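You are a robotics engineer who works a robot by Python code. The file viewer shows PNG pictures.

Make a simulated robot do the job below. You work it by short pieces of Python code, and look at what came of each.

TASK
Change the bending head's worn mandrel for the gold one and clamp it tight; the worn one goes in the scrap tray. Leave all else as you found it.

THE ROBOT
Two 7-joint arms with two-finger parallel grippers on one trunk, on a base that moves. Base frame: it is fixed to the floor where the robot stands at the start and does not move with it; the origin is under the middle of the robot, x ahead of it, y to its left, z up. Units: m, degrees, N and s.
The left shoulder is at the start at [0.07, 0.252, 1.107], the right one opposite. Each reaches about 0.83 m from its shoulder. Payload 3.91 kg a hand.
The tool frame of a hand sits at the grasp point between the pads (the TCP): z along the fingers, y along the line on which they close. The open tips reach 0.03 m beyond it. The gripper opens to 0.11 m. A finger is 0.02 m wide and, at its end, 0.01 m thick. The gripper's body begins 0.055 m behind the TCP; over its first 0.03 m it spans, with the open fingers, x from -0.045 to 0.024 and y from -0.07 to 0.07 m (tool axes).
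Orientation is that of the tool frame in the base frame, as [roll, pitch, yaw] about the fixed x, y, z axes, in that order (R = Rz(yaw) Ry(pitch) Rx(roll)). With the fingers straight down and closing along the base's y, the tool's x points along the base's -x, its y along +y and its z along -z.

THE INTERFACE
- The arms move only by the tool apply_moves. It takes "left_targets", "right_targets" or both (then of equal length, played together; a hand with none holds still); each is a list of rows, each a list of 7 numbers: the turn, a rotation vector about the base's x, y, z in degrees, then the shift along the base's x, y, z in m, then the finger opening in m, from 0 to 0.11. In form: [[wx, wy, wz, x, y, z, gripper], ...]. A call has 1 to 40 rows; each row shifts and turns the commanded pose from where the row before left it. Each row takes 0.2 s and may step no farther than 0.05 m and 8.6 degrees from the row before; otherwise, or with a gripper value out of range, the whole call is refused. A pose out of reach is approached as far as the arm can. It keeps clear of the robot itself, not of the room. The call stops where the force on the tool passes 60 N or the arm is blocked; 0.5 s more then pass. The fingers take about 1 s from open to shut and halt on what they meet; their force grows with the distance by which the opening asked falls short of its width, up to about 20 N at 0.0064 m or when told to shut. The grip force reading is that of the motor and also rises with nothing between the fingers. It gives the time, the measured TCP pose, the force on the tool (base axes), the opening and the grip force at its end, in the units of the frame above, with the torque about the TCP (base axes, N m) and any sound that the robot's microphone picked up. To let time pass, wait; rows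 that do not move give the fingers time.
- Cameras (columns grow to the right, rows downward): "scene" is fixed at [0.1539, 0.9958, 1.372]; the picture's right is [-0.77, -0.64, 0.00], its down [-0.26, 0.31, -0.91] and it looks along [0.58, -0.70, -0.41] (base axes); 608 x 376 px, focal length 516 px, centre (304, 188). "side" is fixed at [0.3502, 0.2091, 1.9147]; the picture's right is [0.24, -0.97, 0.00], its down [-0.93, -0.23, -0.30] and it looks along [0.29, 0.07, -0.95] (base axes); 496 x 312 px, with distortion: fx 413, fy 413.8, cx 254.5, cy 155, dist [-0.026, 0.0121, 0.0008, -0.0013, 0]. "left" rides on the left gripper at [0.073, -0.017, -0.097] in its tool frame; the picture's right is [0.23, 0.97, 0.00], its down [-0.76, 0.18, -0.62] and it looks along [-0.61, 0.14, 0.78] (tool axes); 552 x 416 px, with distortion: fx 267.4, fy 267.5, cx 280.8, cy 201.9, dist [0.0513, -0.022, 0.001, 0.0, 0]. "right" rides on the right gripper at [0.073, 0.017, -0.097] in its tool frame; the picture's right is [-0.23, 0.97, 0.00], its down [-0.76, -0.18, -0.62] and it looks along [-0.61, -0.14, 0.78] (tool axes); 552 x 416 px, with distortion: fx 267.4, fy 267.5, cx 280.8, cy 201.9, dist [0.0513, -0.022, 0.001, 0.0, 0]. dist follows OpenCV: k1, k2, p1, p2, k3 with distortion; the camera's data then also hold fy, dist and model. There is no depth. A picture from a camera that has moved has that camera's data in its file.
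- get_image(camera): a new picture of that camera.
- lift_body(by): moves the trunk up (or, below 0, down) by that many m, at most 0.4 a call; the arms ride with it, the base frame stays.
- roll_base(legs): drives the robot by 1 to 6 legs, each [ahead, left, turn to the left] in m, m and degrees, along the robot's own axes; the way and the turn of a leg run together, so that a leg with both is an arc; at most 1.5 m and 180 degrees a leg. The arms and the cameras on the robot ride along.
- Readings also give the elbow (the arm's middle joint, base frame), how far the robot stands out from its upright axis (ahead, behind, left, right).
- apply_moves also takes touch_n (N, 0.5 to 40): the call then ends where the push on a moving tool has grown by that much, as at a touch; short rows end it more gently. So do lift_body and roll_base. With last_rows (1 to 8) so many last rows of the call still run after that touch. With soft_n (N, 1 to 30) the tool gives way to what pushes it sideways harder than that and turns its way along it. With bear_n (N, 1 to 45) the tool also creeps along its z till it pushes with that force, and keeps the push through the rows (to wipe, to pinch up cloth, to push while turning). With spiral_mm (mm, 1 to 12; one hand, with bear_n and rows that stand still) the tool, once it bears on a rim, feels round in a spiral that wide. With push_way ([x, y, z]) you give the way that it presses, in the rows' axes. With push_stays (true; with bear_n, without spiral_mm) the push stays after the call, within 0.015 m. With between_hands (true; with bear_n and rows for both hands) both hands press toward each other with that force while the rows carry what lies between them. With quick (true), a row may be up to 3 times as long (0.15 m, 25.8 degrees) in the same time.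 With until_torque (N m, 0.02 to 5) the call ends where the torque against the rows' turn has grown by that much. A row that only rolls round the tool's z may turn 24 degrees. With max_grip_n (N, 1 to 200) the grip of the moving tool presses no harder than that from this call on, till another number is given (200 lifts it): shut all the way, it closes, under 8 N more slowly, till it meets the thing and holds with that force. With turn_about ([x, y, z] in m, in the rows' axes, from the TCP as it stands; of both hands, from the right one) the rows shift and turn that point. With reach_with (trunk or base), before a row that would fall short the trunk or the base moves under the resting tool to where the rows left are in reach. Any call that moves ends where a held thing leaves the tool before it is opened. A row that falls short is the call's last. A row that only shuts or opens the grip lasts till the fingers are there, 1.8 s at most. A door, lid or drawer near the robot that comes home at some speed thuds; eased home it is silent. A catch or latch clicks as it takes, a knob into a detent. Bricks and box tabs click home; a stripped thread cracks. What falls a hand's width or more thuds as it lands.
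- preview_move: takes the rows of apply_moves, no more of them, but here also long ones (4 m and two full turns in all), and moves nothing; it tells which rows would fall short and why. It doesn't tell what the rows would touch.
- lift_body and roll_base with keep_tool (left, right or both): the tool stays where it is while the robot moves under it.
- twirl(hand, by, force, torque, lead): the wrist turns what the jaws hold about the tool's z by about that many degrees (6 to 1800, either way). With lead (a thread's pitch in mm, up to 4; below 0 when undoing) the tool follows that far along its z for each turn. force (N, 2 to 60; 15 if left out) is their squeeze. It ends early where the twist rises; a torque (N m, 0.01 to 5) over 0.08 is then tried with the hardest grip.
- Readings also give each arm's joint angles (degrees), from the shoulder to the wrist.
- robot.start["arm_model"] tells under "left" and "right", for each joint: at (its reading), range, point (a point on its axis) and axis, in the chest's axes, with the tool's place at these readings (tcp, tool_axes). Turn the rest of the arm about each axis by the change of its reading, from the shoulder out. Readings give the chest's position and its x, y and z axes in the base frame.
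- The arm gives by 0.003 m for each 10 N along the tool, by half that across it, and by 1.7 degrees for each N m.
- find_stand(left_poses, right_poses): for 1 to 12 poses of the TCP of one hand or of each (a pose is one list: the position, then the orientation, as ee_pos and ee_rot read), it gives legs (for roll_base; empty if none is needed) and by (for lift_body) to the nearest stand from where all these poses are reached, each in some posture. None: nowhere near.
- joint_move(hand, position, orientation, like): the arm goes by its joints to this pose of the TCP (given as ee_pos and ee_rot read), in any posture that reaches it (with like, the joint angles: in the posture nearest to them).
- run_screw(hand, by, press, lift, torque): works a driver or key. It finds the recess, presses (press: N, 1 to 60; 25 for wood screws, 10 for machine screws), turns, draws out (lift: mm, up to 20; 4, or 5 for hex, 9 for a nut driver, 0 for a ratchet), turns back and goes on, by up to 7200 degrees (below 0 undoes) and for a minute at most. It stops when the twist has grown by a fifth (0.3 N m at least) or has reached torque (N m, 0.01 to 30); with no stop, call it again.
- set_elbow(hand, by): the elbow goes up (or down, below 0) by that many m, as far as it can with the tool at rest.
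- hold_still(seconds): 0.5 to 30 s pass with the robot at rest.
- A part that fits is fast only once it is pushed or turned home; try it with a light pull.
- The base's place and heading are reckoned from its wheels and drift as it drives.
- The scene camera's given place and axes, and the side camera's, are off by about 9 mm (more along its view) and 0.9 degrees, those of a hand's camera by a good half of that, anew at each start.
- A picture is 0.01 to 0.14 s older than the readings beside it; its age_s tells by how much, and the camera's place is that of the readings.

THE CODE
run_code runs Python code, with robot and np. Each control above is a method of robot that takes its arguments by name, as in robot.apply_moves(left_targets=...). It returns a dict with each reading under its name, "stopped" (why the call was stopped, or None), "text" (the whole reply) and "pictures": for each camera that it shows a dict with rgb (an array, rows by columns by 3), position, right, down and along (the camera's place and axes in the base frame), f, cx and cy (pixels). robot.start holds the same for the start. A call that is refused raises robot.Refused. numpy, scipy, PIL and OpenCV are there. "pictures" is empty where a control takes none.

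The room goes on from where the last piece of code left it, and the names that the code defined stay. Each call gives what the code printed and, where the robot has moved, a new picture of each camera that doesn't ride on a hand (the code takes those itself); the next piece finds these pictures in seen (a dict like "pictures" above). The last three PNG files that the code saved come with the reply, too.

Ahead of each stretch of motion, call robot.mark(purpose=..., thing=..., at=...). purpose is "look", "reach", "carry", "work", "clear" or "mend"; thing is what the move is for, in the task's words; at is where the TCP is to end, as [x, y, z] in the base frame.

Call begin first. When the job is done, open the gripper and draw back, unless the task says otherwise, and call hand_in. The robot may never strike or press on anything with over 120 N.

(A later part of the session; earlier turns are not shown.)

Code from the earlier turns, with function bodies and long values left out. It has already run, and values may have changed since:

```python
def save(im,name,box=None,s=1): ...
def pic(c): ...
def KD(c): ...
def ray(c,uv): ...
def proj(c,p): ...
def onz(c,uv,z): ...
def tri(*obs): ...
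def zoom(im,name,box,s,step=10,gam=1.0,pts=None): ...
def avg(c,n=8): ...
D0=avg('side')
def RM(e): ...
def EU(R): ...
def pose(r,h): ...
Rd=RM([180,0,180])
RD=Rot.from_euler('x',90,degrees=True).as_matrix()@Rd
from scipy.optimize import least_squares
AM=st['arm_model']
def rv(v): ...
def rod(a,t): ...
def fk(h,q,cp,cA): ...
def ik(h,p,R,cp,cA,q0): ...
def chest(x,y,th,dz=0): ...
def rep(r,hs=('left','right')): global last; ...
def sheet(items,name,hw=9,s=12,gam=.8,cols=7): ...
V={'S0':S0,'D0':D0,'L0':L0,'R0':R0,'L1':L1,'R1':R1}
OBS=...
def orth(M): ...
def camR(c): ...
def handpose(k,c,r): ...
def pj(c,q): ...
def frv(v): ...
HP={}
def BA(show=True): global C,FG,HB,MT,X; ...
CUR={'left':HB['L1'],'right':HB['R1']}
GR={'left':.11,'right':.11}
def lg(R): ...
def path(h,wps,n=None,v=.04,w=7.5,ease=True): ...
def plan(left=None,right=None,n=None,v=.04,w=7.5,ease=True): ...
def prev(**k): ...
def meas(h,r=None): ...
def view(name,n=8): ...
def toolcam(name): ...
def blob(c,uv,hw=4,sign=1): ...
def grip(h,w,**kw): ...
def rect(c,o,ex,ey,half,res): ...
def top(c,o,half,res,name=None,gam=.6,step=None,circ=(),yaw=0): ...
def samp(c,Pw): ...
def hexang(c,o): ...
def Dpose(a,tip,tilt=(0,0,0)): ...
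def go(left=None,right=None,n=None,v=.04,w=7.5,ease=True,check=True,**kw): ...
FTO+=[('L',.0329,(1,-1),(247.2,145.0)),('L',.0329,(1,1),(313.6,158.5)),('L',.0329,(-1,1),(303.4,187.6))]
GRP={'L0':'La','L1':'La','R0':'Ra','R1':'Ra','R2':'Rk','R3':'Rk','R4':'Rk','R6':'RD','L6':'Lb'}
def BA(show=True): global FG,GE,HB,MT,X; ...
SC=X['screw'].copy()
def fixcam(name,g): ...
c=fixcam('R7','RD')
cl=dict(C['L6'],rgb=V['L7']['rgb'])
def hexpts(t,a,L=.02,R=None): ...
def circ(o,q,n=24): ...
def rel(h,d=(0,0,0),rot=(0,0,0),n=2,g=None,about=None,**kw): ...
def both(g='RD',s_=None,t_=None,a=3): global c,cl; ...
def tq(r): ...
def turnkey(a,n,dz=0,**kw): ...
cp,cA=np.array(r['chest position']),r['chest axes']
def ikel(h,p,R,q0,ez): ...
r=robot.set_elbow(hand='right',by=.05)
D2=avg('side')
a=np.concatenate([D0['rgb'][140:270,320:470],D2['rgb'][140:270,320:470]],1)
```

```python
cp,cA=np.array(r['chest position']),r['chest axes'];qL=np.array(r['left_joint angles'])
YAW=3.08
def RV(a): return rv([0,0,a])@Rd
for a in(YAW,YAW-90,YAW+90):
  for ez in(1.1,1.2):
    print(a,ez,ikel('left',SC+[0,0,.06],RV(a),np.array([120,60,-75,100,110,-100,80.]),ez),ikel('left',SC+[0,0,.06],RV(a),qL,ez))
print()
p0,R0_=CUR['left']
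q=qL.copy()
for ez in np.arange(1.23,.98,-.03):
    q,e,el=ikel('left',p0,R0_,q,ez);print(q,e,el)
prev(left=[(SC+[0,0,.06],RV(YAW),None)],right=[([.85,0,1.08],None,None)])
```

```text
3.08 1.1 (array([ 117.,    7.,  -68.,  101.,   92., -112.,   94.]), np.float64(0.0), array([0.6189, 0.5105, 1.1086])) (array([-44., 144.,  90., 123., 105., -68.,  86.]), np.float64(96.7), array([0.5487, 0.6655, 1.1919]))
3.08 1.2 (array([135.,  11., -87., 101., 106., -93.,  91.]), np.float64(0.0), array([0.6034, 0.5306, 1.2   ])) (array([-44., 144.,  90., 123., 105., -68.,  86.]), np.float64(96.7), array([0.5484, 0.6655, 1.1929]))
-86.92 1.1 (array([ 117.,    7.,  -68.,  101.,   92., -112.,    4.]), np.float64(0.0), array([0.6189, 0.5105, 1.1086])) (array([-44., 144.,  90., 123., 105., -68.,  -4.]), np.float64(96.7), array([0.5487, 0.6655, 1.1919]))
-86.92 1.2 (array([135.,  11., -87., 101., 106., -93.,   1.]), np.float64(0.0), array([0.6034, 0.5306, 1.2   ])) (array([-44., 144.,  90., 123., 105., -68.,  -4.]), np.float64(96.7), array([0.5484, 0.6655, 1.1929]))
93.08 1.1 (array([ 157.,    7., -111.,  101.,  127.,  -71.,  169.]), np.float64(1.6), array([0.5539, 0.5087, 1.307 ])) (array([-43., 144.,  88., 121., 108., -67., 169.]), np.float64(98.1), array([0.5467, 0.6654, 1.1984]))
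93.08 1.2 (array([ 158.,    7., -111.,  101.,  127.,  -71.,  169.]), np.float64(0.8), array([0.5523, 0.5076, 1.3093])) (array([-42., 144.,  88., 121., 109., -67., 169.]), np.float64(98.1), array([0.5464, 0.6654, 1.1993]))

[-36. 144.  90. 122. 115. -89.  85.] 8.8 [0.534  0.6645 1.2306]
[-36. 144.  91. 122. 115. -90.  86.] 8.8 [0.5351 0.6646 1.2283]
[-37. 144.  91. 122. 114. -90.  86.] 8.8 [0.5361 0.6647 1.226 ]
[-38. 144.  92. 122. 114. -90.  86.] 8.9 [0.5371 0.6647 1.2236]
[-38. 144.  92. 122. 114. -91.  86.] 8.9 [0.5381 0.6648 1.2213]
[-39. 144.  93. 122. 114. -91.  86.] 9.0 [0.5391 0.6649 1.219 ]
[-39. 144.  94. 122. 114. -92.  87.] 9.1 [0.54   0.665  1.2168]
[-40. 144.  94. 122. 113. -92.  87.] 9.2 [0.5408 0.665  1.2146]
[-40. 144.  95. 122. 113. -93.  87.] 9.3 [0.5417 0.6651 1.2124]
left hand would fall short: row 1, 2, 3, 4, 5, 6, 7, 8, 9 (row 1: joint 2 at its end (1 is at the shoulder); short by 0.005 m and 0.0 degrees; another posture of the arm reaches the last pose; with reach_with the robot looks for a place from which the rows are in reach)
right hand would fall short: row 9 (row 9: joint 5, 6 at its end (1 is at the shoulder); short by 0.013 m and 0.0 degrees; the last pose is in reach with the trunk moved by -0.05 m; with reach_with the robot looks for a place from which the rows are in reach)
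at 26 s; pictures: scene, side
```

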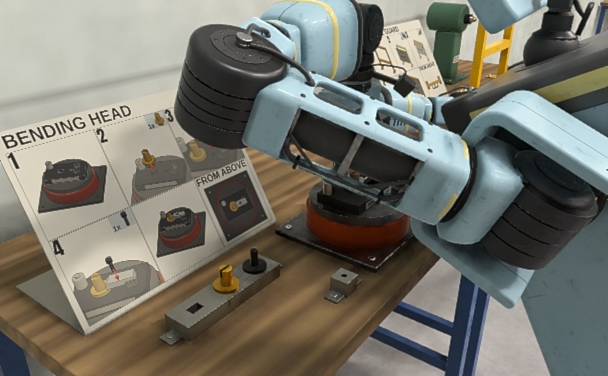

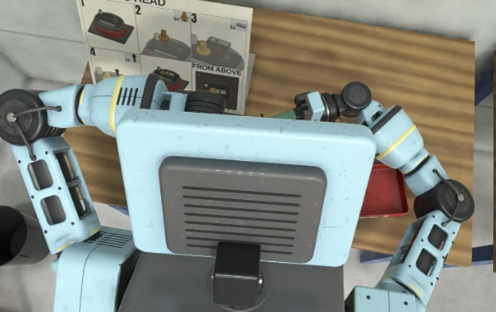

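```python
for ez,dz in((1.2,.085),(1.25,.085)):
    qT,e,el=ikel('left',SC+[0,0,dz],RV(YAW),np.array([120,60,-75,100,110,-100,80.]),ez);print(qT,e,el)
    for t in np.linspace(0,1,11):
        p,R,pts=fk('left',qL+(qT-qL)*t,cp,cA);print('  ',round(t,1),p,R[:,2].round(2),'wrist',pts[5],'el',pts[3])
for tgt,R in(([.80,-.08,1.06],rv([0,0,-20])@rv([60,0,0])@Rd),([.82,-.05,1.06],rv([45,0,0])@Rd),([.80,0,1.08],rv([0,0,0])@RD)):
    print(ik('right',np.array(tgt),R,cp,cA,np.array(r['right_joint angles'])))
    prev(right=[(tgt,R,None)])
```

```text
[134.  10. -82. 100. 107. -98.  91.] 0.0 [0.6039 0.5276 1.2   ]
   0.0 [0.6029 0.3495 1.062 ] [ 0. -0. -1.] wrist [0.6029 0.3504 1.252 ] el [0.5435 0.6525 1.2291]
   0.1 [0.6399 0.465  1.0941] [ 0.09  0.09 -0.99] wrist [0.6219 0.4488 1.2826] el [0.4627 0.7127 1.2654]
   0.2 [0.6365 0.5745 1.1172] [ 0.14  0.06 -0.99] wrist [0.6098 0.5624 1.305 ] el [0.3783 0.7609 1.257 ]
   0.3 [0.615  0.6533 1.1087] [ 0.18 -0.07 -0.98] wrist [0.5812 0.6658 1.2953] el [0.3144 0.7938 1.2073]
   0.4 [0.6056 0.6842 1.0717] [ 0.21 -0.26 -0.94] wrist [0.5657 0.7344 1.2506] el [0.2903 0.8089 1.1326]
   0.5 [0.6236 0.6606 1.0306] [ 0.2  -0.47 -0.86] wrist [0.5855 0.7508 1.1935] el [0.3137 0.8046 1.0575]
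   0.6 [0.6595 0.5884 1.0114] [ 0.12 -0.63 -0.77] wrist [0.6375 0.7082 1.1571] el [0.3776 0.7804 1.0072]
   0.7 [0.6878 0.4846 1.0216] [-0.03 -0.68 -0.74] wrist [0.6933 0.613  1.1616] el [0.4624 0.7374 0.9989]
   0.8 [0.6889 0.3737 1.0463] [-0.16 -0.58 -0.8 ] wrist [0.7184 0.4831 1.1989] el [0.5423 0.6779 1.0366]
   0.9 [0.6653 0.2809 1.0618] [-0.17 -0.33 -0.93] wrist [0.6967 0.3444 1.2381] el [0.5943 0.6059 1.1101]
   1.0 [0.6411 0.2252 1.058 ] [-0.01  0.01 -1.  ] wrist [0.6429 0.2239 1.248 ] el [0.6044 0.5263 1.199 ]
[144.  11. -93. 100. 115. -88.  87.] 0.0 [0.585  0.5285 1.25  ]
   0.0 [0.6029 0.3495 1.062 ] [ 0. -0. -1.] wrist [0.6029 0.3504 1.252 ] el [0.5435 0.6525 1.2291]
   0.1 [0.6392 0.4637 1.0945] [ 0.09  0.08 -0.99] wrist [0.6216 0.4493 1.2832] el [0.4606 0.7123 1.2685]
   0.2 [0.6361 0.5709 1.1184] [ 0.15  0.03 -0.99] wrist [0.6084 0.5646 1.3063] el [0.3741 0.7603 1.2607]
   0.3 [0.6169 0.6461 1.1109] [ 0.2  -0.12 -0.97] wrist [0.5792 0.6683 1.2958] el [0.3103 0.7933 1.2099]
   0.4 [0.6119 0.6715 1.0769] [ 0.24 -0.33 -0.91] wrist [0.5658 0.7345 1.2501] el [0.2894 0.8087 1.1347]
   0.5 [0.6339 0.6411 1.0423] [ 0.23 -0.55 -0.8 ] wrist [0.5902 0.7452 1.1951] el [0.3181 0.8049 1.0621]
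   0.6 [0.6691 0.5624 1.0315] [ 0.13 -0.7  -0.7 ] wrist [0.6447 0.6952 1.1652] el [0.3868 0.7812 1.0189]
   0.7 [0.6905 0.4552 1.0468] [-0.04 -0.73 -0.68] wrist [0.6971 0.5939 1.1765] el [0.4728 0.7387 1.0216]
   0.8 [0.6827 0.3467 1.0678] [-0.17 -0.61 -0.77] wrist [0.7147 0.463  1.2145] el [0.5482 0.68   1.0714]
   0.9 [0.657  0.2646 1.0716] [-0.17 -0.35 -0.92] wrist [0.6898 0.3317 1.2463] el [0.5896 0.6089 1.1546]
   1.0 [0.6435 0.2283 1.0582] [-0.01  0.   -1.  ] wrist [0.6455 0.2277 1.2482] el [0.5856 0.5305 1.2479]
(array([111.5987,  75.2419, -73.1052,  96.1854, 135.1099, -59.073 ,
        35.0821]), np.float64(0.0005337120318524307), array([ 0.4558, -0.3332,  1.1032]))
every row is in reach
(array([122.8137,  59.0862, -80.6119,  79.8937, 130.011 , -82.2438,
        26.7659]), np.float64(0.0002977490271380493), array([ 0.5355, -0.2834,  1.1269]))
every row is in reach
(array([ 90.4315,  60.3096, -53.8202,  86.9158, 161.    , -65.4424,
        10.6802]), np.float64(0.00026402160297420493), array([ 0.512 , -0.2919,  1.0356]))
every row is in reach
at 26 s; pictures: scene, side
```

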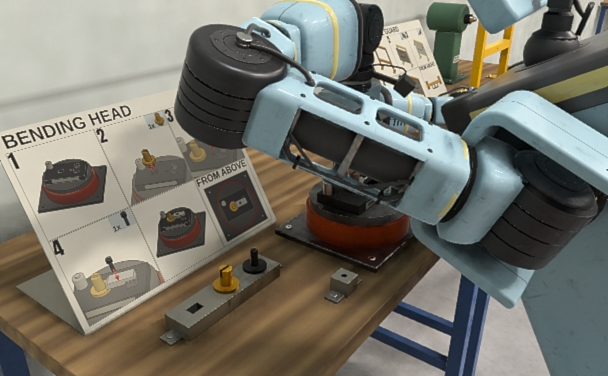

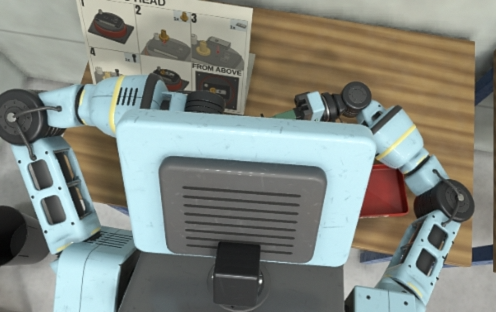

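```python
RWAIT=(np.array([.83,-.08,1.06]),rv([50,0,0])@Rd)
robot.mark(purpose='clear',thing='hex key',at=list(RWAIT[0]))
r=go(right=[(CUR['right'][0]+[.025,-.05,.02],rv([0,0,22])@rv([84,0,0])@Rd,None),(*RWAIT,None)])
robot.mark(purpose='reach',thing='clamp screw',at=list(SC+[0,0,.024]))
try:
    r=robot.joint_move(hand='left',position=[float(a) for a in SC+[0,0,.095]],orientation=[float(a) for a in EU(RV(YAW))],like=[144,11,-92,100,115,-89,87]);rep(r,['left']);CUR['left']=meas('left')
    c=view('L13');save(c,'a.png',None,2.5)
except robot.Refused as e: print('refused',e)
```

```text
t 28.4 stopped None
right [0.8316, -0.0802, 1.0568] [129.8, 0.1, -179.6] F [-0.9, 0.2, -0.2] T [0.01, -0.02, 0.03] w 0.006 20.5 q [110.8, 57.7, -63.6, 72.2, 127.2, -89.3, 22.9] el [0.5419, -0.2809, 1.0948]
   right joints allow a turn about the tool's z of [160.0, -200.0]
  off [ 1.9 -1.4 -2.7] [ 0.2  -0.04  0.39]
refused it found no way there; nothing moved
at 28 s; pictures: scene, side
```

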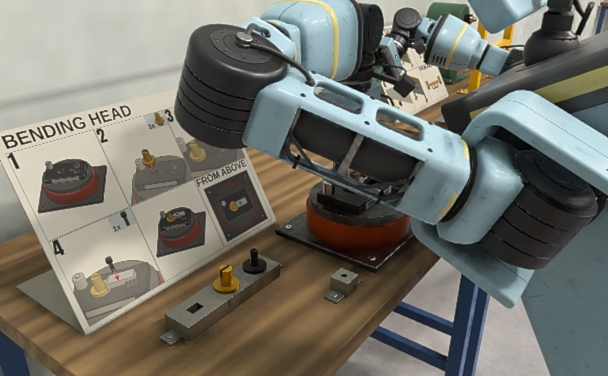

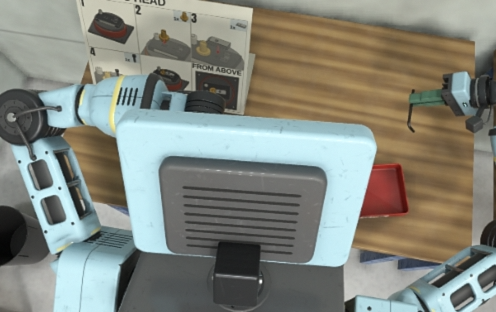

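```python
cp,cA=np.array(r['chest position']),r['chest axes'];qL=np.array(r['left_joint angles'])
p0=fk('left',qL,cp,cA)[0];res=[]
for x in(.5,.55,.6):
  for y in(.35,.4,.45,.5,.55):
    for z in(1.07,):
      for ez in(1.1,1.15,1.2,1.25):
        pt=np.array([x,y,z]);qT,e,el=ikel('left',pt,RV(YAW),np.array([110,50,-65,115,100,-100,80.]),ez)
        if e>.5: continue
        PP=np.array([fk('left',qL+(qT-qL)*t,cp,cA)[0] for t in np.linspace(0,1,21)])
        d=pt-p0;s=np.clip((PP-p0)@d/(d@d),0,1);dev=np.linalg.norm(PP-p0-s[:,None]*d,axis=1).max()
        Lp=np.linalg.norm(np.diff(PP,axis=0),axis=1).sum()+np.linalg.norm(pt-SC-[0,0,.09])
        res.append((round(Lp,3),round(dev,3),round(PP[:,2].min(),3),round(PP[:,0].max(),3),pt,qT))
for a in sorted([a for a in res if a[1]<.185 and a[2]>1.02],key=lambda a:a[0])[:10]:print(a)
```

```text
(np.float64(0.797), np.float64(0.15), np.float64(1.057), np.float64(0.617), array([0.55, 0.5 , 1.07]), array([ 128.,   62.,  -67.,  134.,  116., -109.,   76.]))
(np.float64(0.799), np.float64(0.149), np.float64(1.055), np.float64(0.617), array([0.55, 0.5 , 1.07]), array([ 121.,   60.,  -59.,  134.,  115., -112.,   78.]))
(np.float64(0.803), np.float64(0.152), np.float64(1.057), np.float64(0.618), array([0.55, 0.5 , 1.07]), array([150.,  64., -92., 134., 118., -99.,  71.]))
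(np.float64(0.807), np.float64(0.097), np.float64(1.063), np.float64(0.611), array([0.5 , 0.55, 1.07]), array([ 121.,   75.,  -55.,  141.,  120., -112.,   70.]))
(np.float64(0.81), np.float64(0.152), np.float64(1.058), np.float64(0.619), array([0.55, 0.5 , 1.07]), array([ 167.,   62., -111.,  134.,  120.,  -92.,   67.]))
(np.float64(0.824), np.float64(0.103), np.float64(1.063), np.float64(0.612), array([0.5 , 0.55, 1.07]), array([ 137.,   77.,  -73.,  141.,  121., -108.,   68.]))
(np.float64(0.833), np.float64(0.117), np.float64(1.06), np.float64(0.617), array([0.55, 0.55, 1.07]), array([ 123.,   70.,  -62.,  132.,  114., -112.,   66.]))
(np.float64(0.833), np.float64(0.173), np.float64(1.05), np.float64(0.624), array([0.6 , 0.5 , 1.07]), array([147.,  59., -93., 125., 114., -99.,  66.]))
(np.float64(0.833), np.float64(0.169), np.float64(1.047), np.float64(0.624), array([0.6 , 0.5 , 1.07]), array([ 165.,   57., -115.,  125.,  118.,  -89.,   62.]))
(np.float64(0.837), np.float64(0.177), np.float64(1.047), np.float64(0.623), array([0.6 , 0.5 , 1.07]), array([ 127.,   58.,  -70.,  125.,  110., -109.,   70.]))
at 28 s; pictures: none, as the robot has not moved
```

```python
try:
    r=robot.joint_move(hand='left',position=[.57,.5,1.07],orientation=[float(a) for a in EU(RV(YAW))],like=[148,61,-92,130,116,-99,69]);rep(r,['left']);CUR['left']=meas('left')
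    c=view('L13');save(c,'a.png',None,2.5)
    r=go(left=[(SC+[0,0,.075],RV(YAW),.024)])
    c=view('L14');save(c,'b.png',None,2.5)
except robot.Refused as e: print('refused',e)
```

```text
t 35.7 stopped None
left [0.5701, 0.4987, 1.0692] [179.9, 0.0, -177.0] F [0.0, 0.5, -0.5] T [-0.01, -0.01, -0.02] w 0.0329 0.1 q [145.0, 61.9, -87.9, 130.7, 115.9, -100.7, 70.4] el [0.425, 0.7642, 1.189]
t 38.0 stopped None
left [0.6459, 0.2265, 1.0497] [-180.0, 0.1, -176.8] F [-0.5, -0.6, -0.6] T [-0.02, -0.01, 0.02] w 0.024 0.0 q [140.5, 11.0, -90.6, 100.6, 111.3, -89.6, 88.7] el [0.5918, 0.5305, 1.2307]
   left joints allow a turn about the tool's z of [260.0, -100.0]
  off [0.  2.  0.1] [-0.06 -0.04  0.2 ]
at 38 s; pictures: scene, side, a.png, b.png
```

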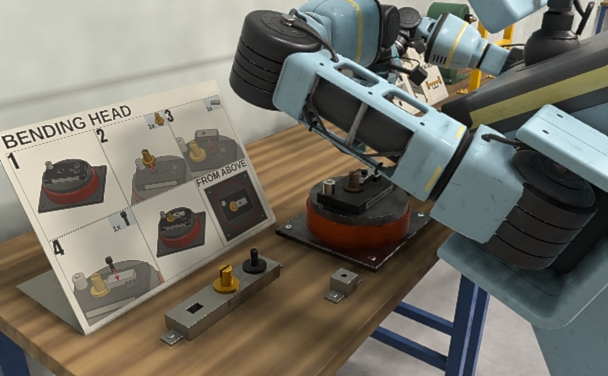

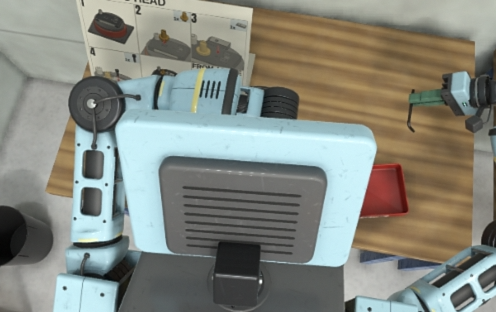

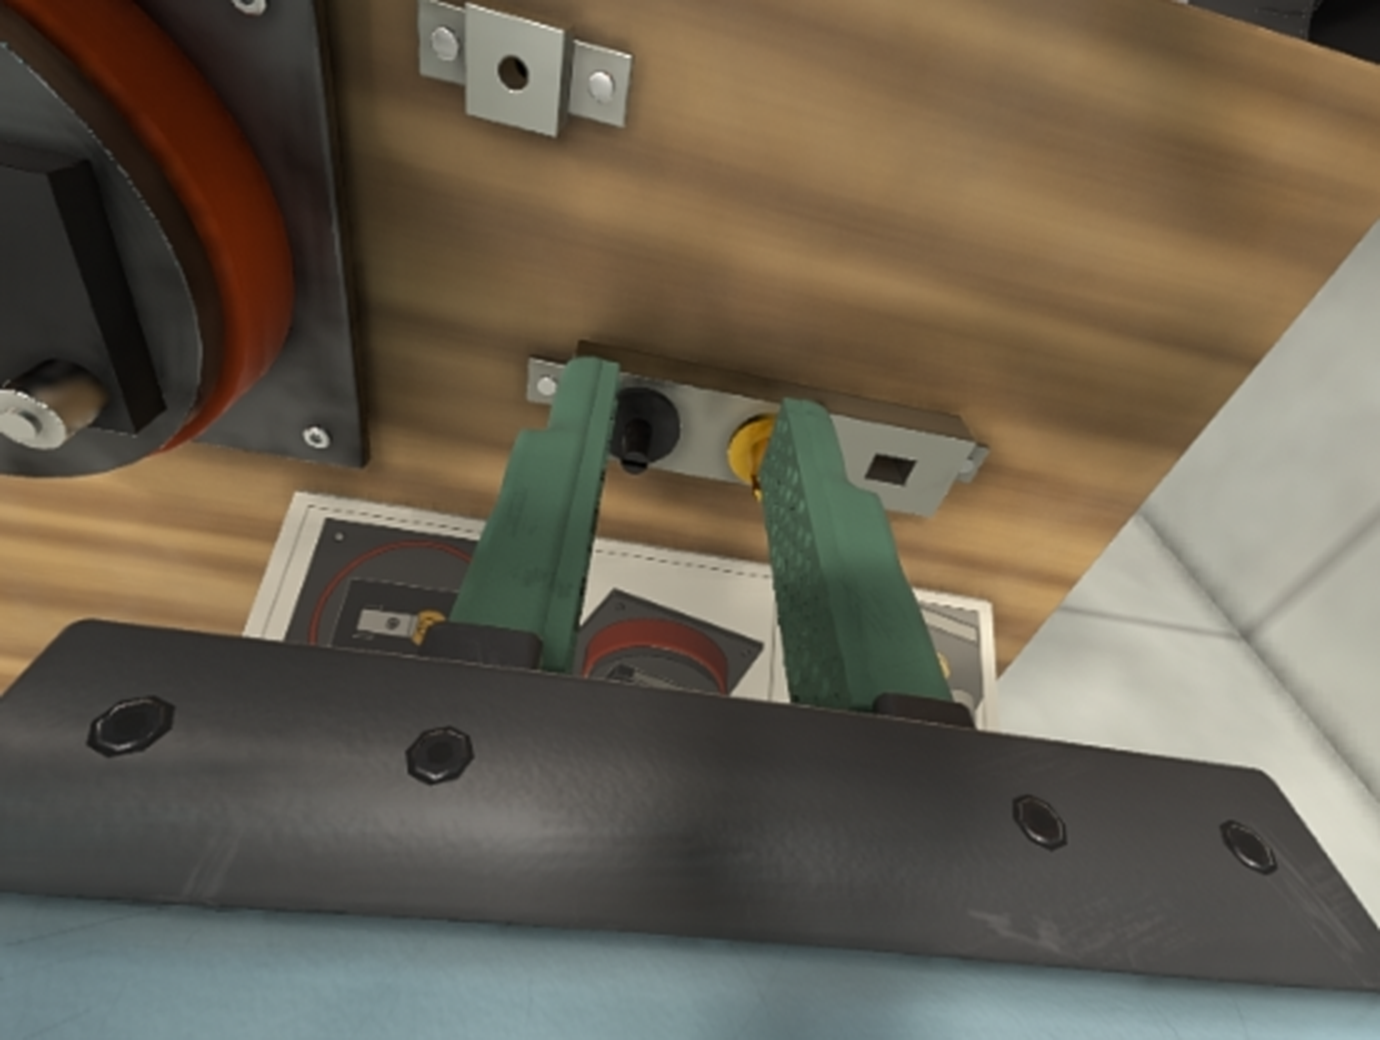

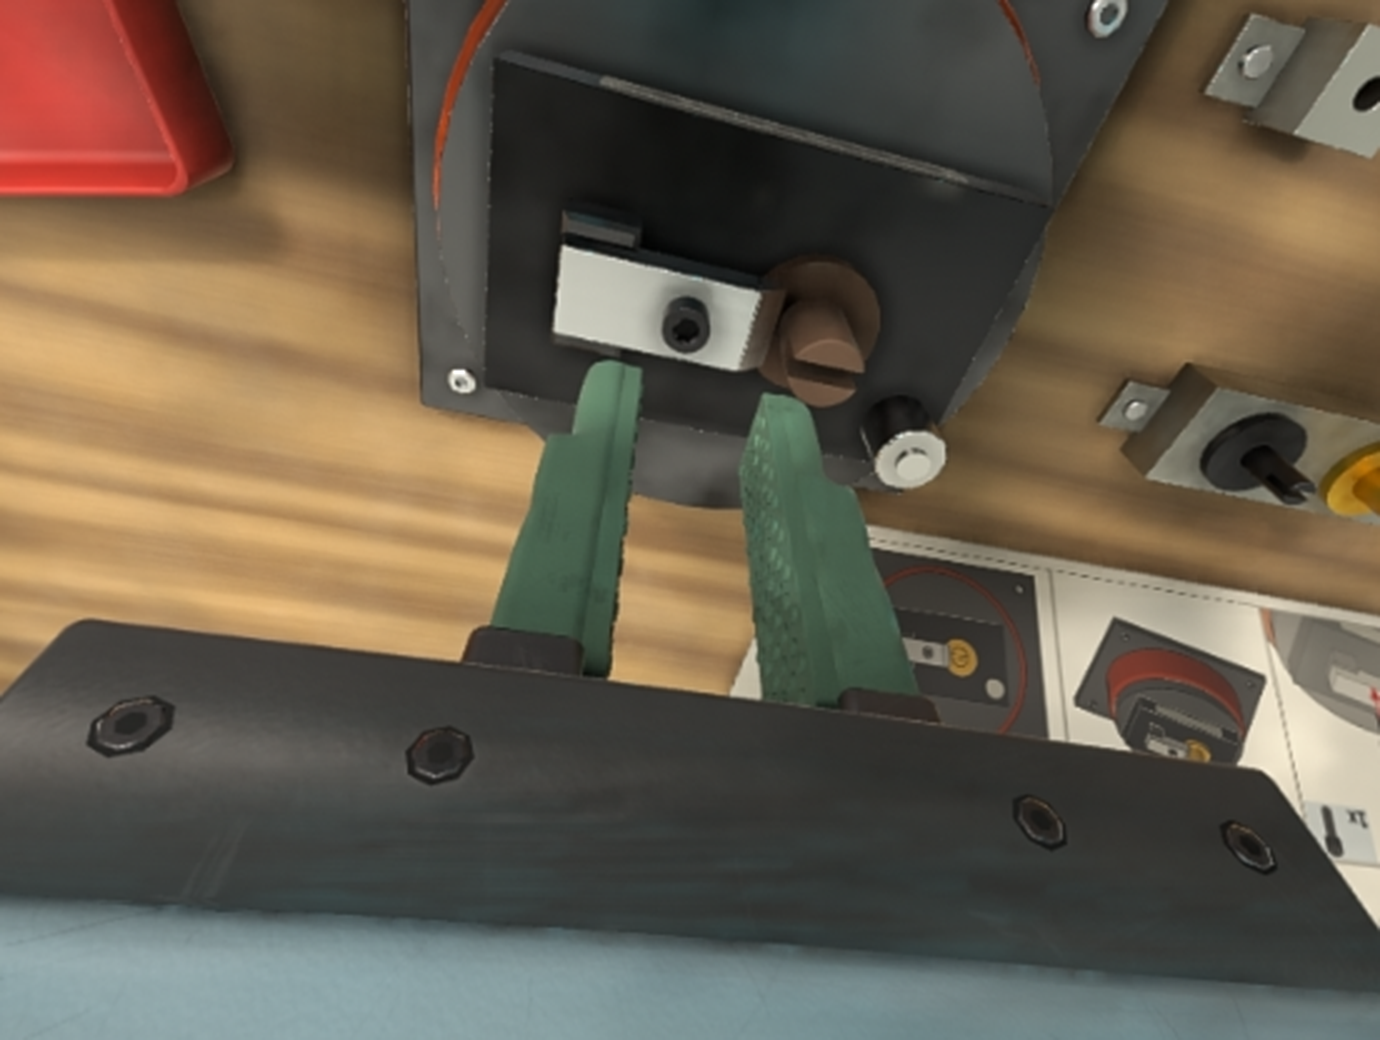

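```python
it=[(k,C['L14'],proj(C['L14'],X[k])) for k in('bNL','bFR','screw','worn','roller','rackb','rNR','rFR','cHN','cHF','cTN','cTF')]+[(k+'13',C['L13'],proj(C['L13'],X[k])) for k in('holder','bFL','rackb','rackh','rFL','rNL','roller')]
sheet(it,'a.png',hw=12,s=9)
zoom(C['L14'],'b.png',(205,70,385,205),8,10,gam=.6)
```

```text
at 38 s; pictures: a.png, b.png
```

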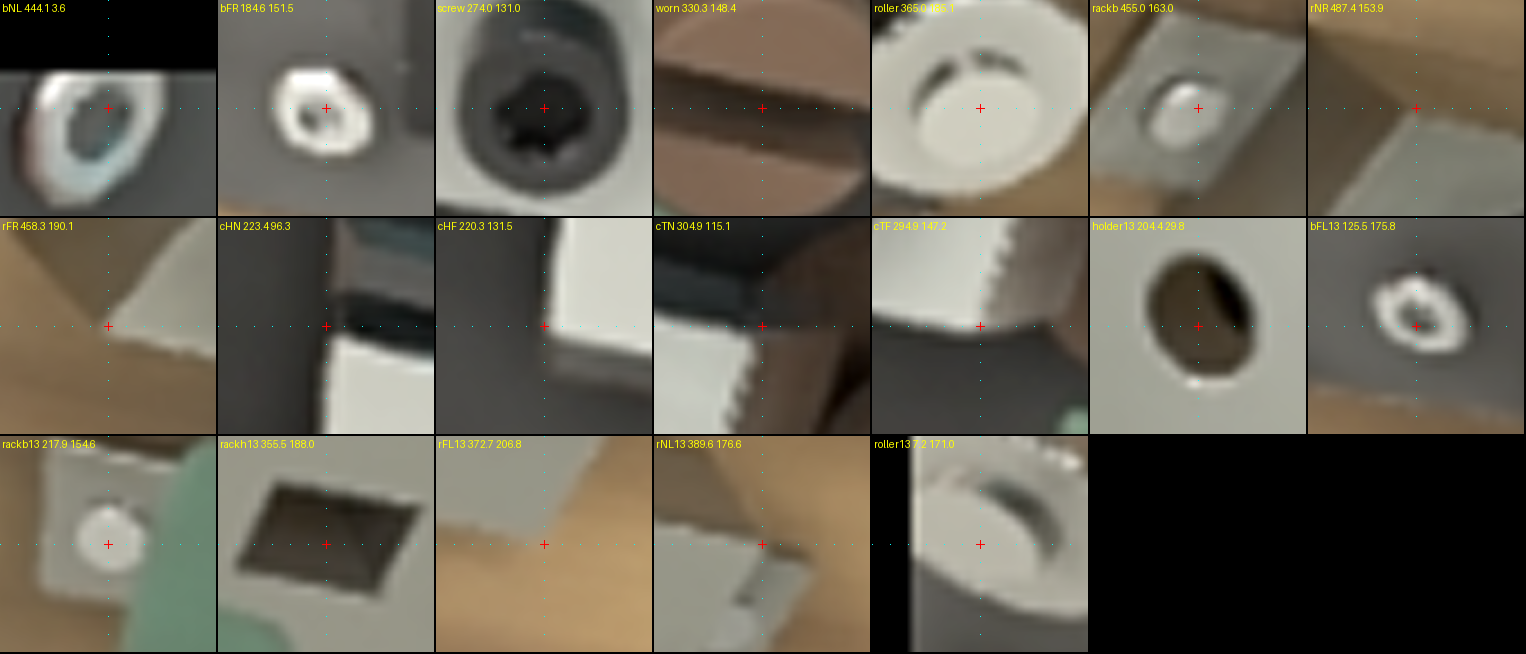

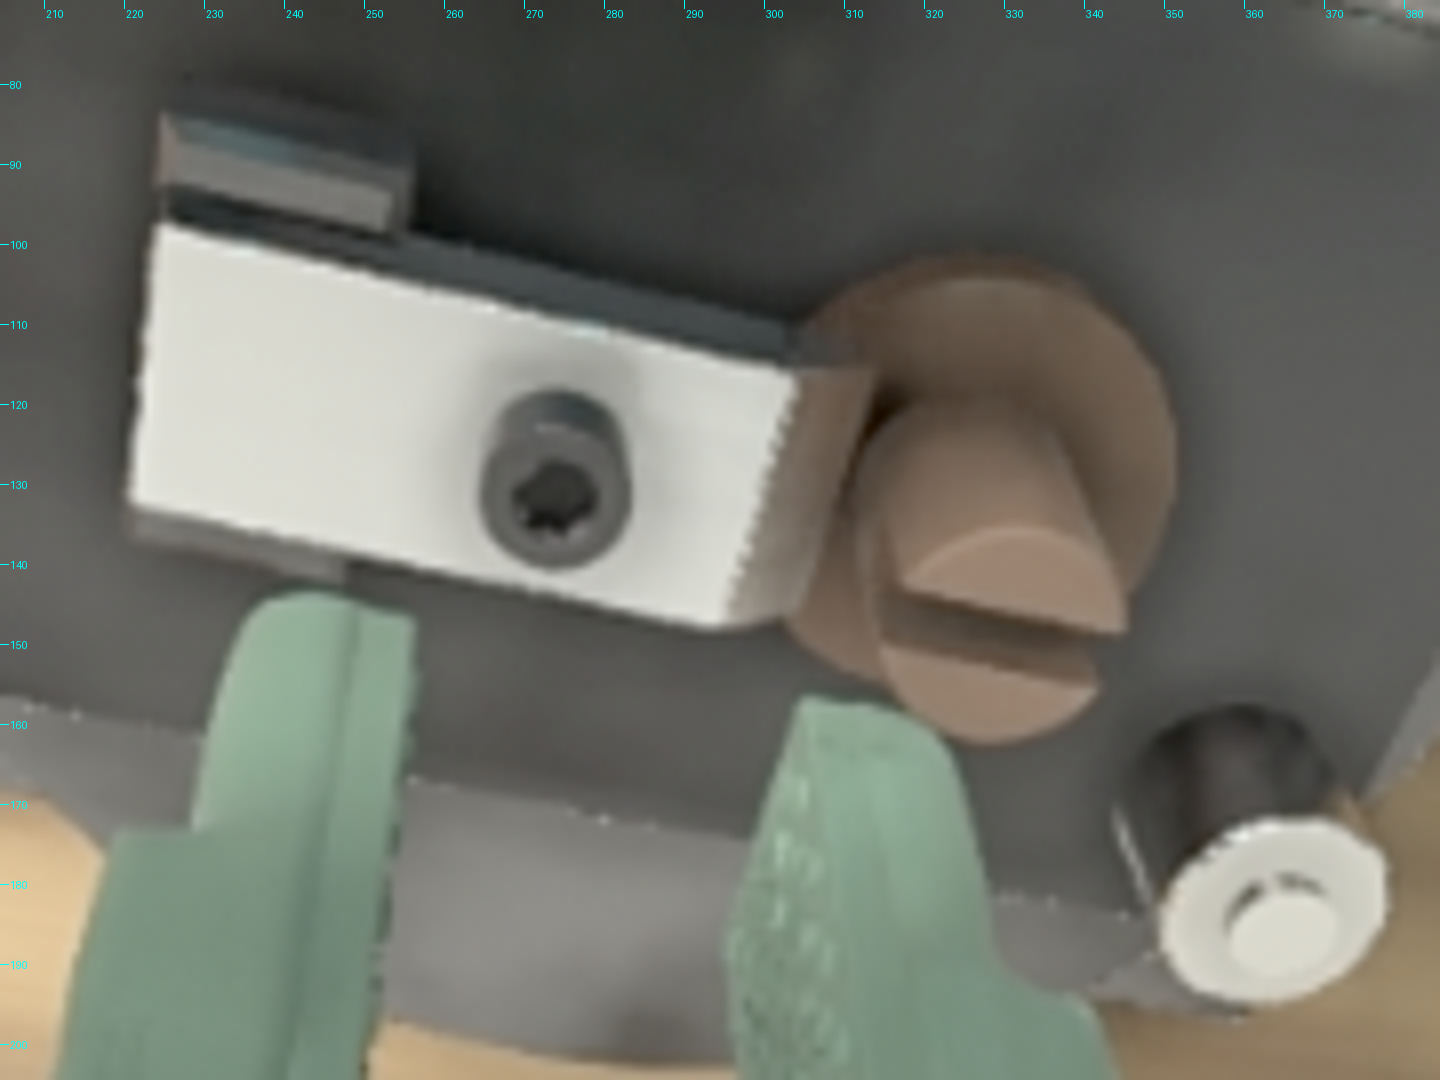

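```python
for k,uv in {'bNL':(442.8,5.2),'bFR':(184.2,152.2),'screw':(273.9,131.4),'worn':(329.9,149.0),'roller':(364.8,186.3),'rackb':(453.8,163.6),'rNR':(486.7,154.2),'rFR':(457.7,190.8),'cHN':(224.1,97.1),'cHF':(220.7,132.2),'cTN':(304.2,115.9),'cTF':(294.6,148)}.items(): OBS[k]['L14']=uv
for k,uv in {'holder':(204.8,29.0),'bFL':(125.8,174.8),'rackb':(218.2,154),'rackh':(355.8,187.4),'rFL':(372.7,205.8),'rNL':(390,176.4)}.items(): OBS[k]['L13']=uv
FTO+=[('L',.024,(1,-1),(256.5,147.0)),('L',.024,(1,1),(304.6,156.7)),('L',.024,(-1,1),(295.2,186.5))]
GRP['L14']='Ls';GRP['L13']='Lh'
BA(['screw','worn','gold','holder','cHN','cHF','cTN','cTF','rackh','bNL','bNR','bFL','bFR','rNR','rNL'])
print(HB['L14'][0],EU(HB['L14'][1]))
SC=X['screw'].copy();CUR['left']=HB['L14']
r=go(left=[(SC+[0,0,.0245],RV(YAW),.021)],v=.02)
c=view('L15');tc=toolcam('L15')
zoom(c,'a.png',(215,110,355,215),10,10,gam=.6,pts=proj(tc,np.r_[circ([0,0,.0245],.0065),circ([0,0,.0325],.0065)]))
```

```text
cost 73.0 dof 202 mounts [ 0.08  0.14  1.48 -1.93  0.06 -0.09  1.15 -0.16 -1.9   1.09  0.14 -0.7 ] fixed [ 1.   0.9 -2.2  0.1  1.4 -0.3  0.9 -0.2 -0.6 -0.6  0.4 -0.9] base [ 0.2   0.1  -0.44] fg [0.0097 0.0008 0.0299]
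La [-0.4  0.4  0.1] [ 0.17 -0.09 -0.07]
Lb [ 0.8 -0.3 -0.4] [0.01 0.16 0.07]
Lh [ 0.2 -0.3  0.3] [-0.01 -0.14  0.04]
Ls [-0.3 -0.   0.2] [0.   0.13 0.02]
RD [-1.1 -0.5  0.4] [-0.07 -0.02  0.19]
Ra [ 0.   0.3 -0.5] [-0.09 -0.21 -0.1 ]
Rk [0.3 0.2 0.6] [ 0.1  -0.03  0.06]
bNL [0.549  0.339  0.8742] [0.8 0.8 1.1] {'S0': 0.5, 'D0': 0.3, 'L0': 0.2, 'L6': 0.1, 'L14': 0.0}
bNR [0.5598 0.1388 0.8743] [0.9 1.  1.2] {'S0': 0.2, 'D0': 0.1, 'L0': 0.2}
bFL [0.7292 0.3487 0.8742] [0.9 0.7 1.1] {'S0': 0.0, 'D0': 0.1, 'L0': 0.3, 'R1': 0.2, 'L6': 0.1, 'L13': 0.1}
bFR [0.7399 0.1484 0.8742] [1.  0.9 1.1] {'D0': 0.0, 'R0': 0.2, 'R1': 0.2, 'L14': 0.1}
holder [0.5441 0.4289 0.8868] [0.8 0.8 1.2] {'S0': 0.1, 'D0': 0.1, 'L0': 0.1, 'L6': 0.1, 'L13': 0.0}
screw [0.6457 0.226  0.9745] [0.7 0.7 1. ] {'S0': 0.1, 'D0': 0.2, 'R1': 0.2, 'L6': 0.1, 'R6': 0.1, 'L14': 0.2}
worn [0.6436 0.264  0.9827] [0.7 0.7 1. ] {'S0': 0.2, 'D0': 0.2, 'R1': 0.1, 'L6': 0.2, 'L14': 0.0}
gold [0.6676 0.5662 0.9167] [0.9 1.  1.2] {'S0': 0.4, 'D0': 0.6, 'L0': 0.4, 'L1': 0.4, 'L6': 0.2}
rackh [0.6638 0.6318 0.8829] [1.  1.2 1.2] {'S0': 0.4, 'D0': 0.1, 'L0': 0.3, 'L1': 0.1, 'L6': 0.4, 'L13': 0.1}
rNR [0.6479 0.4649 0.8826] [0.9 0.8 1.2] {'S0': 0.8, 'L0': 0.8, 'L1': 0.1, 'R1': 0.3, 'D0': 0.2, 'L6': 0.2, 'L14': 0.3}
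rNL [0.6367 0.6648 0.883 ] [1.  1.3 1.2] {'S0': 0.3, 'L1': 0.1, 'L6': 0.2, 'L13': 0.3}
cHN [0.6359 0.19   0.9663] [0.7 0.8 1. ] {'L6': 0.1, 'R6': 0.0, 'R1': 0.4, 'L14': 0.3}
cHF [0.66   0.1914 0.9662] [0.8 0.7 1. ] {'L6': 0.2, 'R6': 0.1, 'R1': 0.5, 'L14': 0.2}
cTN [0.6328 0.2436 0.9665] [0.7 0.7 1. ] {'L6': 0.4, 'R6': 0.2, 'R1': 0.4, 'L14': 0.2}
cTF [0.6566 0.2445 0.9671] [0.7 0.7 1. ] {'L6': 0.2, 'R6': 0.2, 'R1': 0.1, 'L14': 0.2}
[0.6451 0.2278 1.0503] [-179.9476   -0.1061 -176.6996]
t 39.4 stopped None
left [0.6475, 0.2233, 0.9984] [-179.9, 0.2, -176.8] F [0.4, 0.2, 0.2] T [-0.01, 0.01, 0.01] w 0.021 0.0 q [136.8, 10.3, -95.0, 102.9, 106.6, -84.5, 90.3] el [0.602, 0.5299, 1.2098]
   left joints allow a turn about the tool's z of [260.0, -100.0]
  off [ 0.  -2.1 -1.5] [-0.05 -0.14  0.17]
at 39 s; pictures: scene, side, a.png
```

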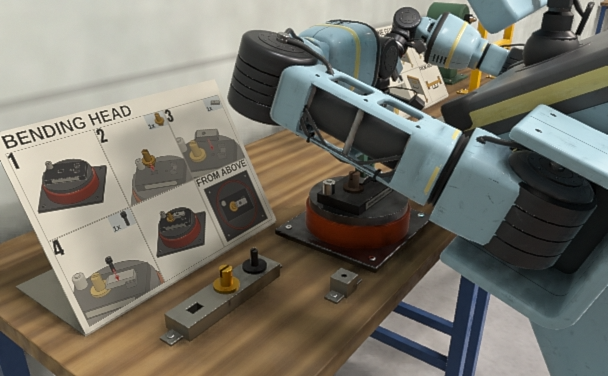

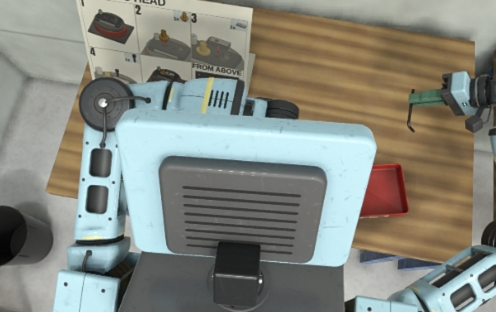

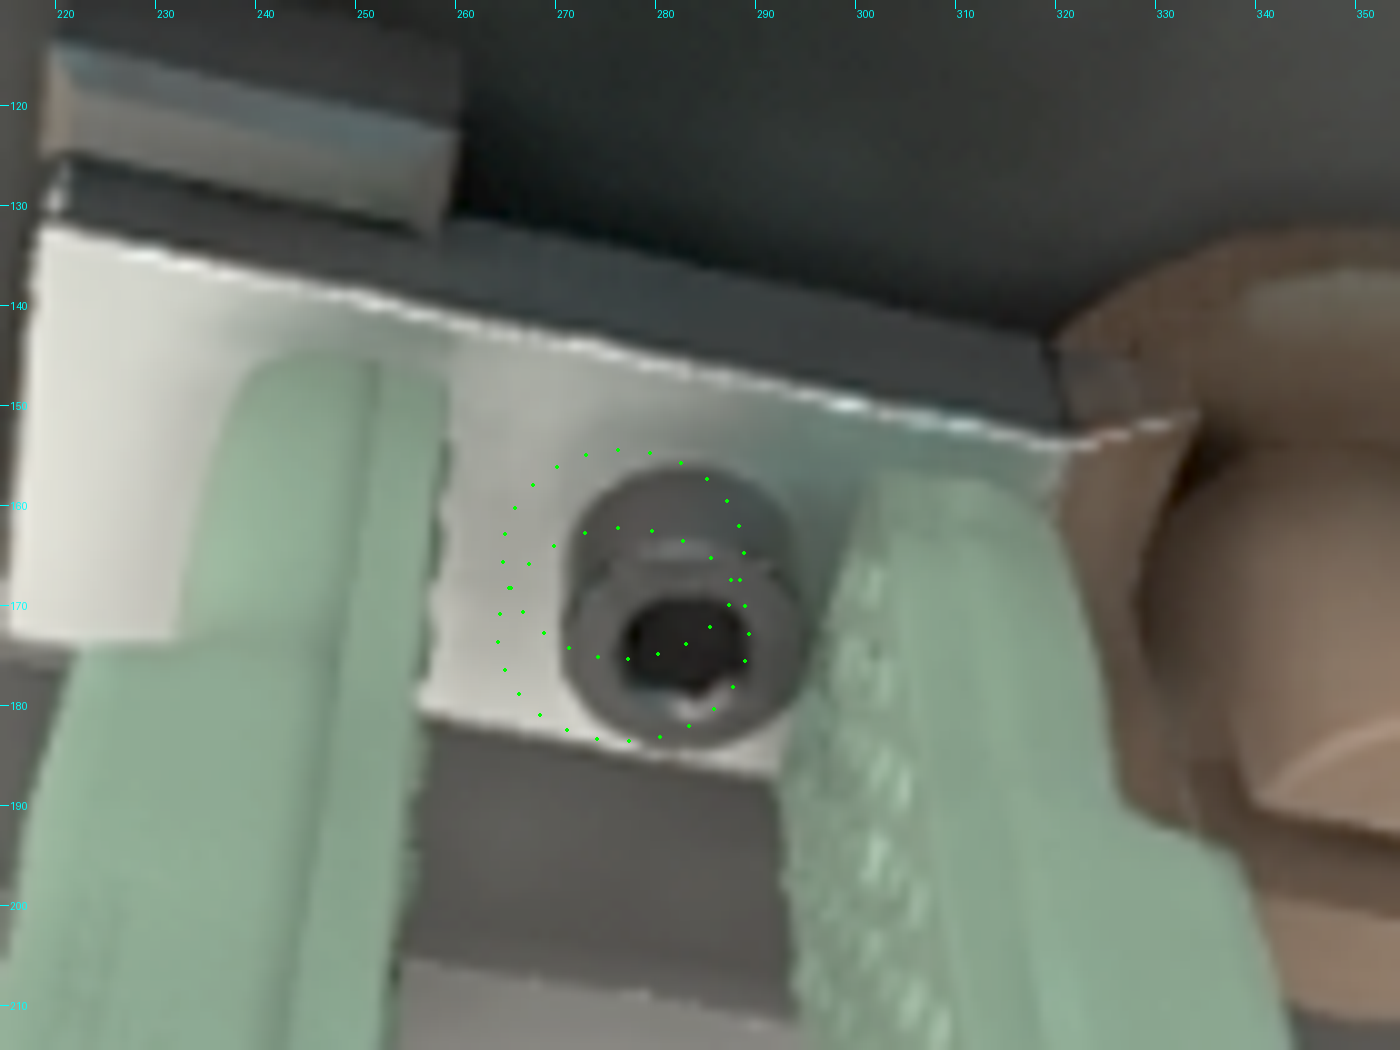

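```python
def loc(name,obs,g=None,show=True):
    k=name[0];R0_=HP[name][1] if g is None else frv(GE[g][1])@HP[name][1];p0=HP[name][0]
    def un(x): return p0+x[:3]*.002,frv(x[3:]*.1)@R0_
    def f(x):
        p,R=un(x);return np.concatenate([x]+[(pj(V[name],(R@MT[k][1]).T@((X[a] if isinstance(a,str) else np.array(a))-p-R@MT[k][0]))-uv)/.3 for a,uv in obs])
    s=least_squares(f,np.zeros(6));p,R=un(s.x);M=R@MT[k][1]
    C[name]=dict(V[name],position=p+R@MT[k][0],right=M[:,0],down=M[:,1],along=M[:,2])
    if show: print('loc',p,EU(R).round(2),'res',(s.fun[6:]*.3).round(1),'sd',(2*np.sqrt(np.diag(np.linalg.inv(s.jac.T@s.jac)))[:3]).round(2))
    return p,R
p,R=loc('L15',[('screw',(283,173.9)),('cHN',(218.2,131.7)),('cHF',(215.2,172.9)),('cTN',(321.8,153.6))],'Ls')
d=(SC+[0,0,.0238]-p)*1000;print(d)
r=rel('left',d)
c=view('L16');tc=toolcam('L16')
zoom(c,'a.png',(205,110,355,215),10,10,gam=.6,pts=proj(tc,np.r_[circ([0,0,.0238],.0065),circ([0,0,.0318],.0065)]))
```

```text
loc [0.646  0.2228 0.999 ] [-179.96   -0.01 -176.78] res [-0.   0.2  0.3  0.2 -0.4 -0.4  0.1 -0.1] sd [0.22 0.1  0.38]
[-0.3439  3.1685 -0.7456]
t 40.1 stopped None
left [0.6478, 0.2265, 0.9974] [-179.9, 0.2, -176.8] F [0.9, 0.4, -0.3] T [0.0, -0.01, 0.0] w 0.021 0.1 q [136.8, 11.0, -95.0, 103.3, 106.5, -84.5, 90.1] el [0.6027, 0.5304, 1.2086]
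   left joints allow a turn about the tool's z of [260.0, -100.0]
at 40 s; pictures: scene, side, a.png
```

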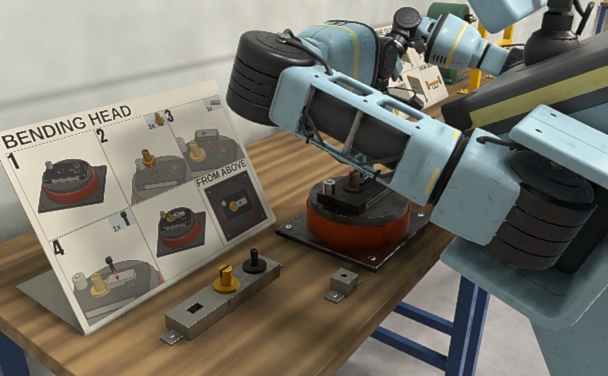

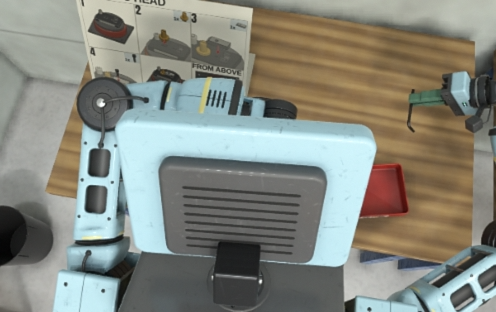

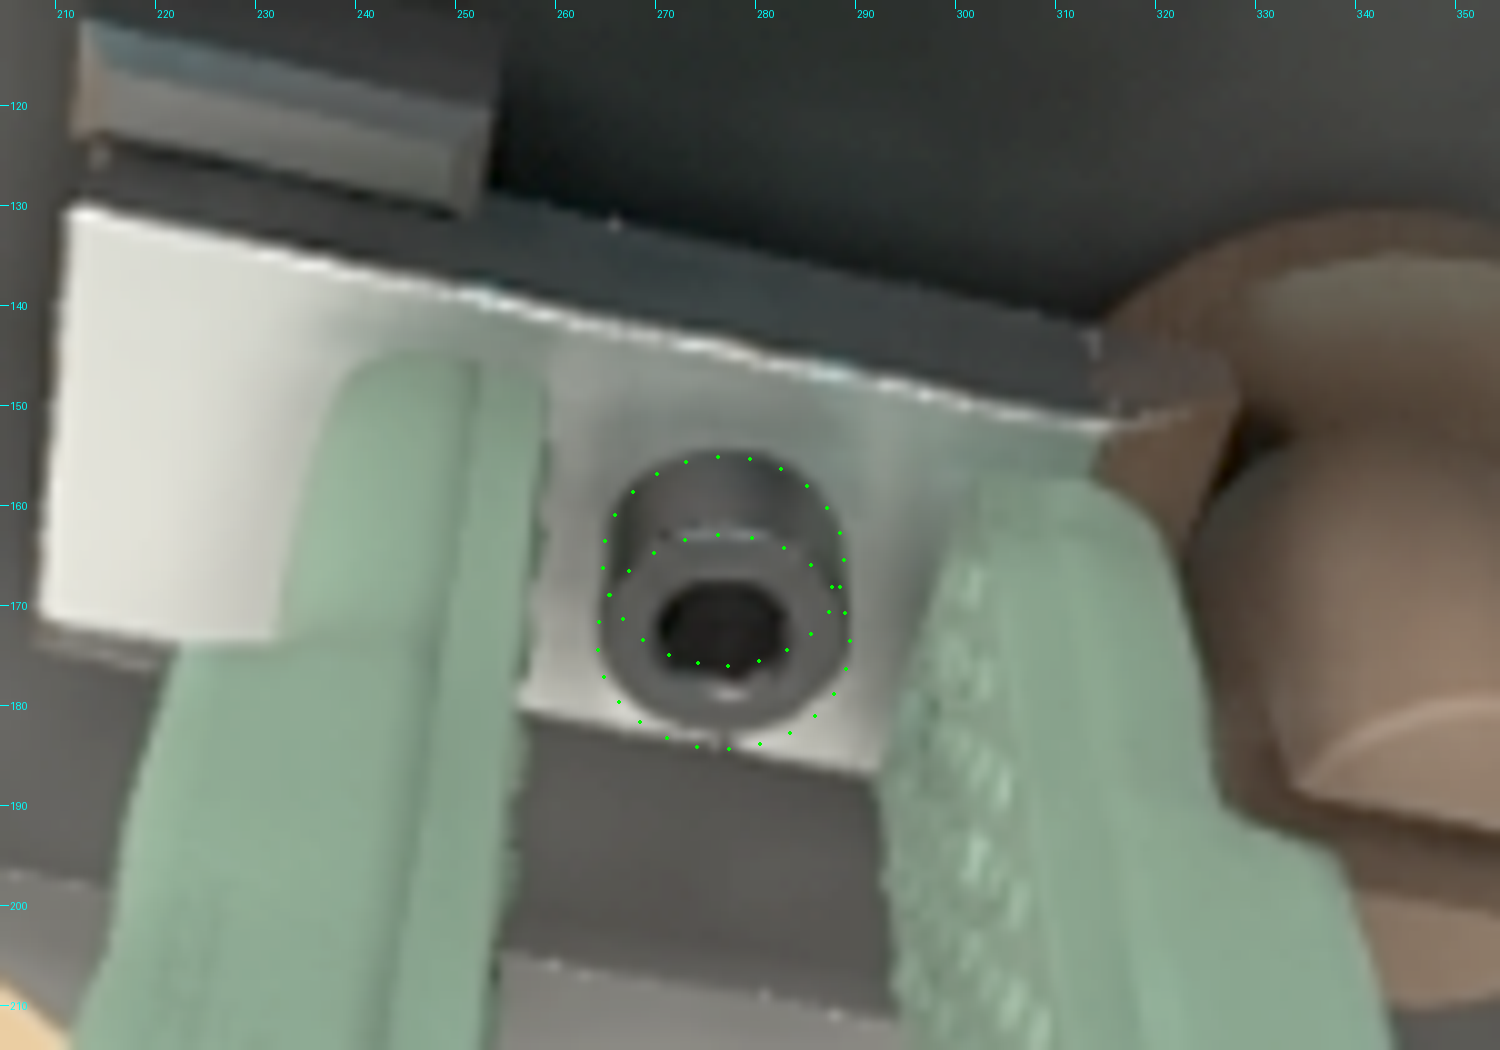

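```python
p,R=loc('L16',[('screw',(276.6,172.5)),('cHN',(211.2,129.7)),('cHF',(208.5,171)),('cTN',(315.8,152))],'Ls')
d=(SC+[0,0,.0238]-p)*1000;print(d)
r=rel('left',d,n=1,g=.018)
robot.mark(purpose='work',thing='clamp screw',at=list(SC+[0,0,.034]))
r=robot.twirl(hand='left',by=-720,force=20,lead=-1.25);rep(r,['left'])
c=view('L17');tc=toolcam('L17');GR['left']=r['left_width']
zoom(c,'a.png',(205,110,355,215),10,10,gam=.6,pts=proj(tc,np.r_[circ([0,0,.0238],.0065),circ([0,0,.0318],.0065)]))
S2=avg('scene');zoom(S2,'b.png',(320,150,400,210),14,gam=.6)
```

```text
loc [0.6462 0.2263 0.9988] [-179.87    0.03 -176.76] res [-0.   0.1  0.1  0.1 -0.1 -0.1  0.1 -0.2] sd [0.22 0.1  0.38]
[-0.4926 -0.3562 -0.5056]
t 40.7 stopped None
left [0.6469, 0.2257, 0.9976] [-179.9, 0.1, -176.8] F [-0.6, 0.4, 0.3] T [0.02, -0.01, 0.01] w 0.0178 0.0 q [136.8, 10.9, -95.0, 103.4, 106.5, -84.5, 90.3] el [0.6018, 0.5321, 1.2114]
   left joints allow a turn about the tool's z of [260.0, -100.0]
t 69.2 stopped None
left [0.6463, 0.227, 1.0028] [179.6, 0.5, -178.2] F [-0.1, -0.7, 1.2] T [-0.01, 0.0, 0.03] w 0.0209 0.1 q [114.1, 7.6, -70.6, 103.2, 88.9, -109.8, 92.2] el [0.62, 0.514, 1.0946]
   left_mean force [-0.53, 0.02, -2.98]
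   right_mean force [-0.03, -0.07, -0.04]
   fingers rolled -720.0
   strokes 5
at 69 s; pictures: scene, side, a.png, b.png
```

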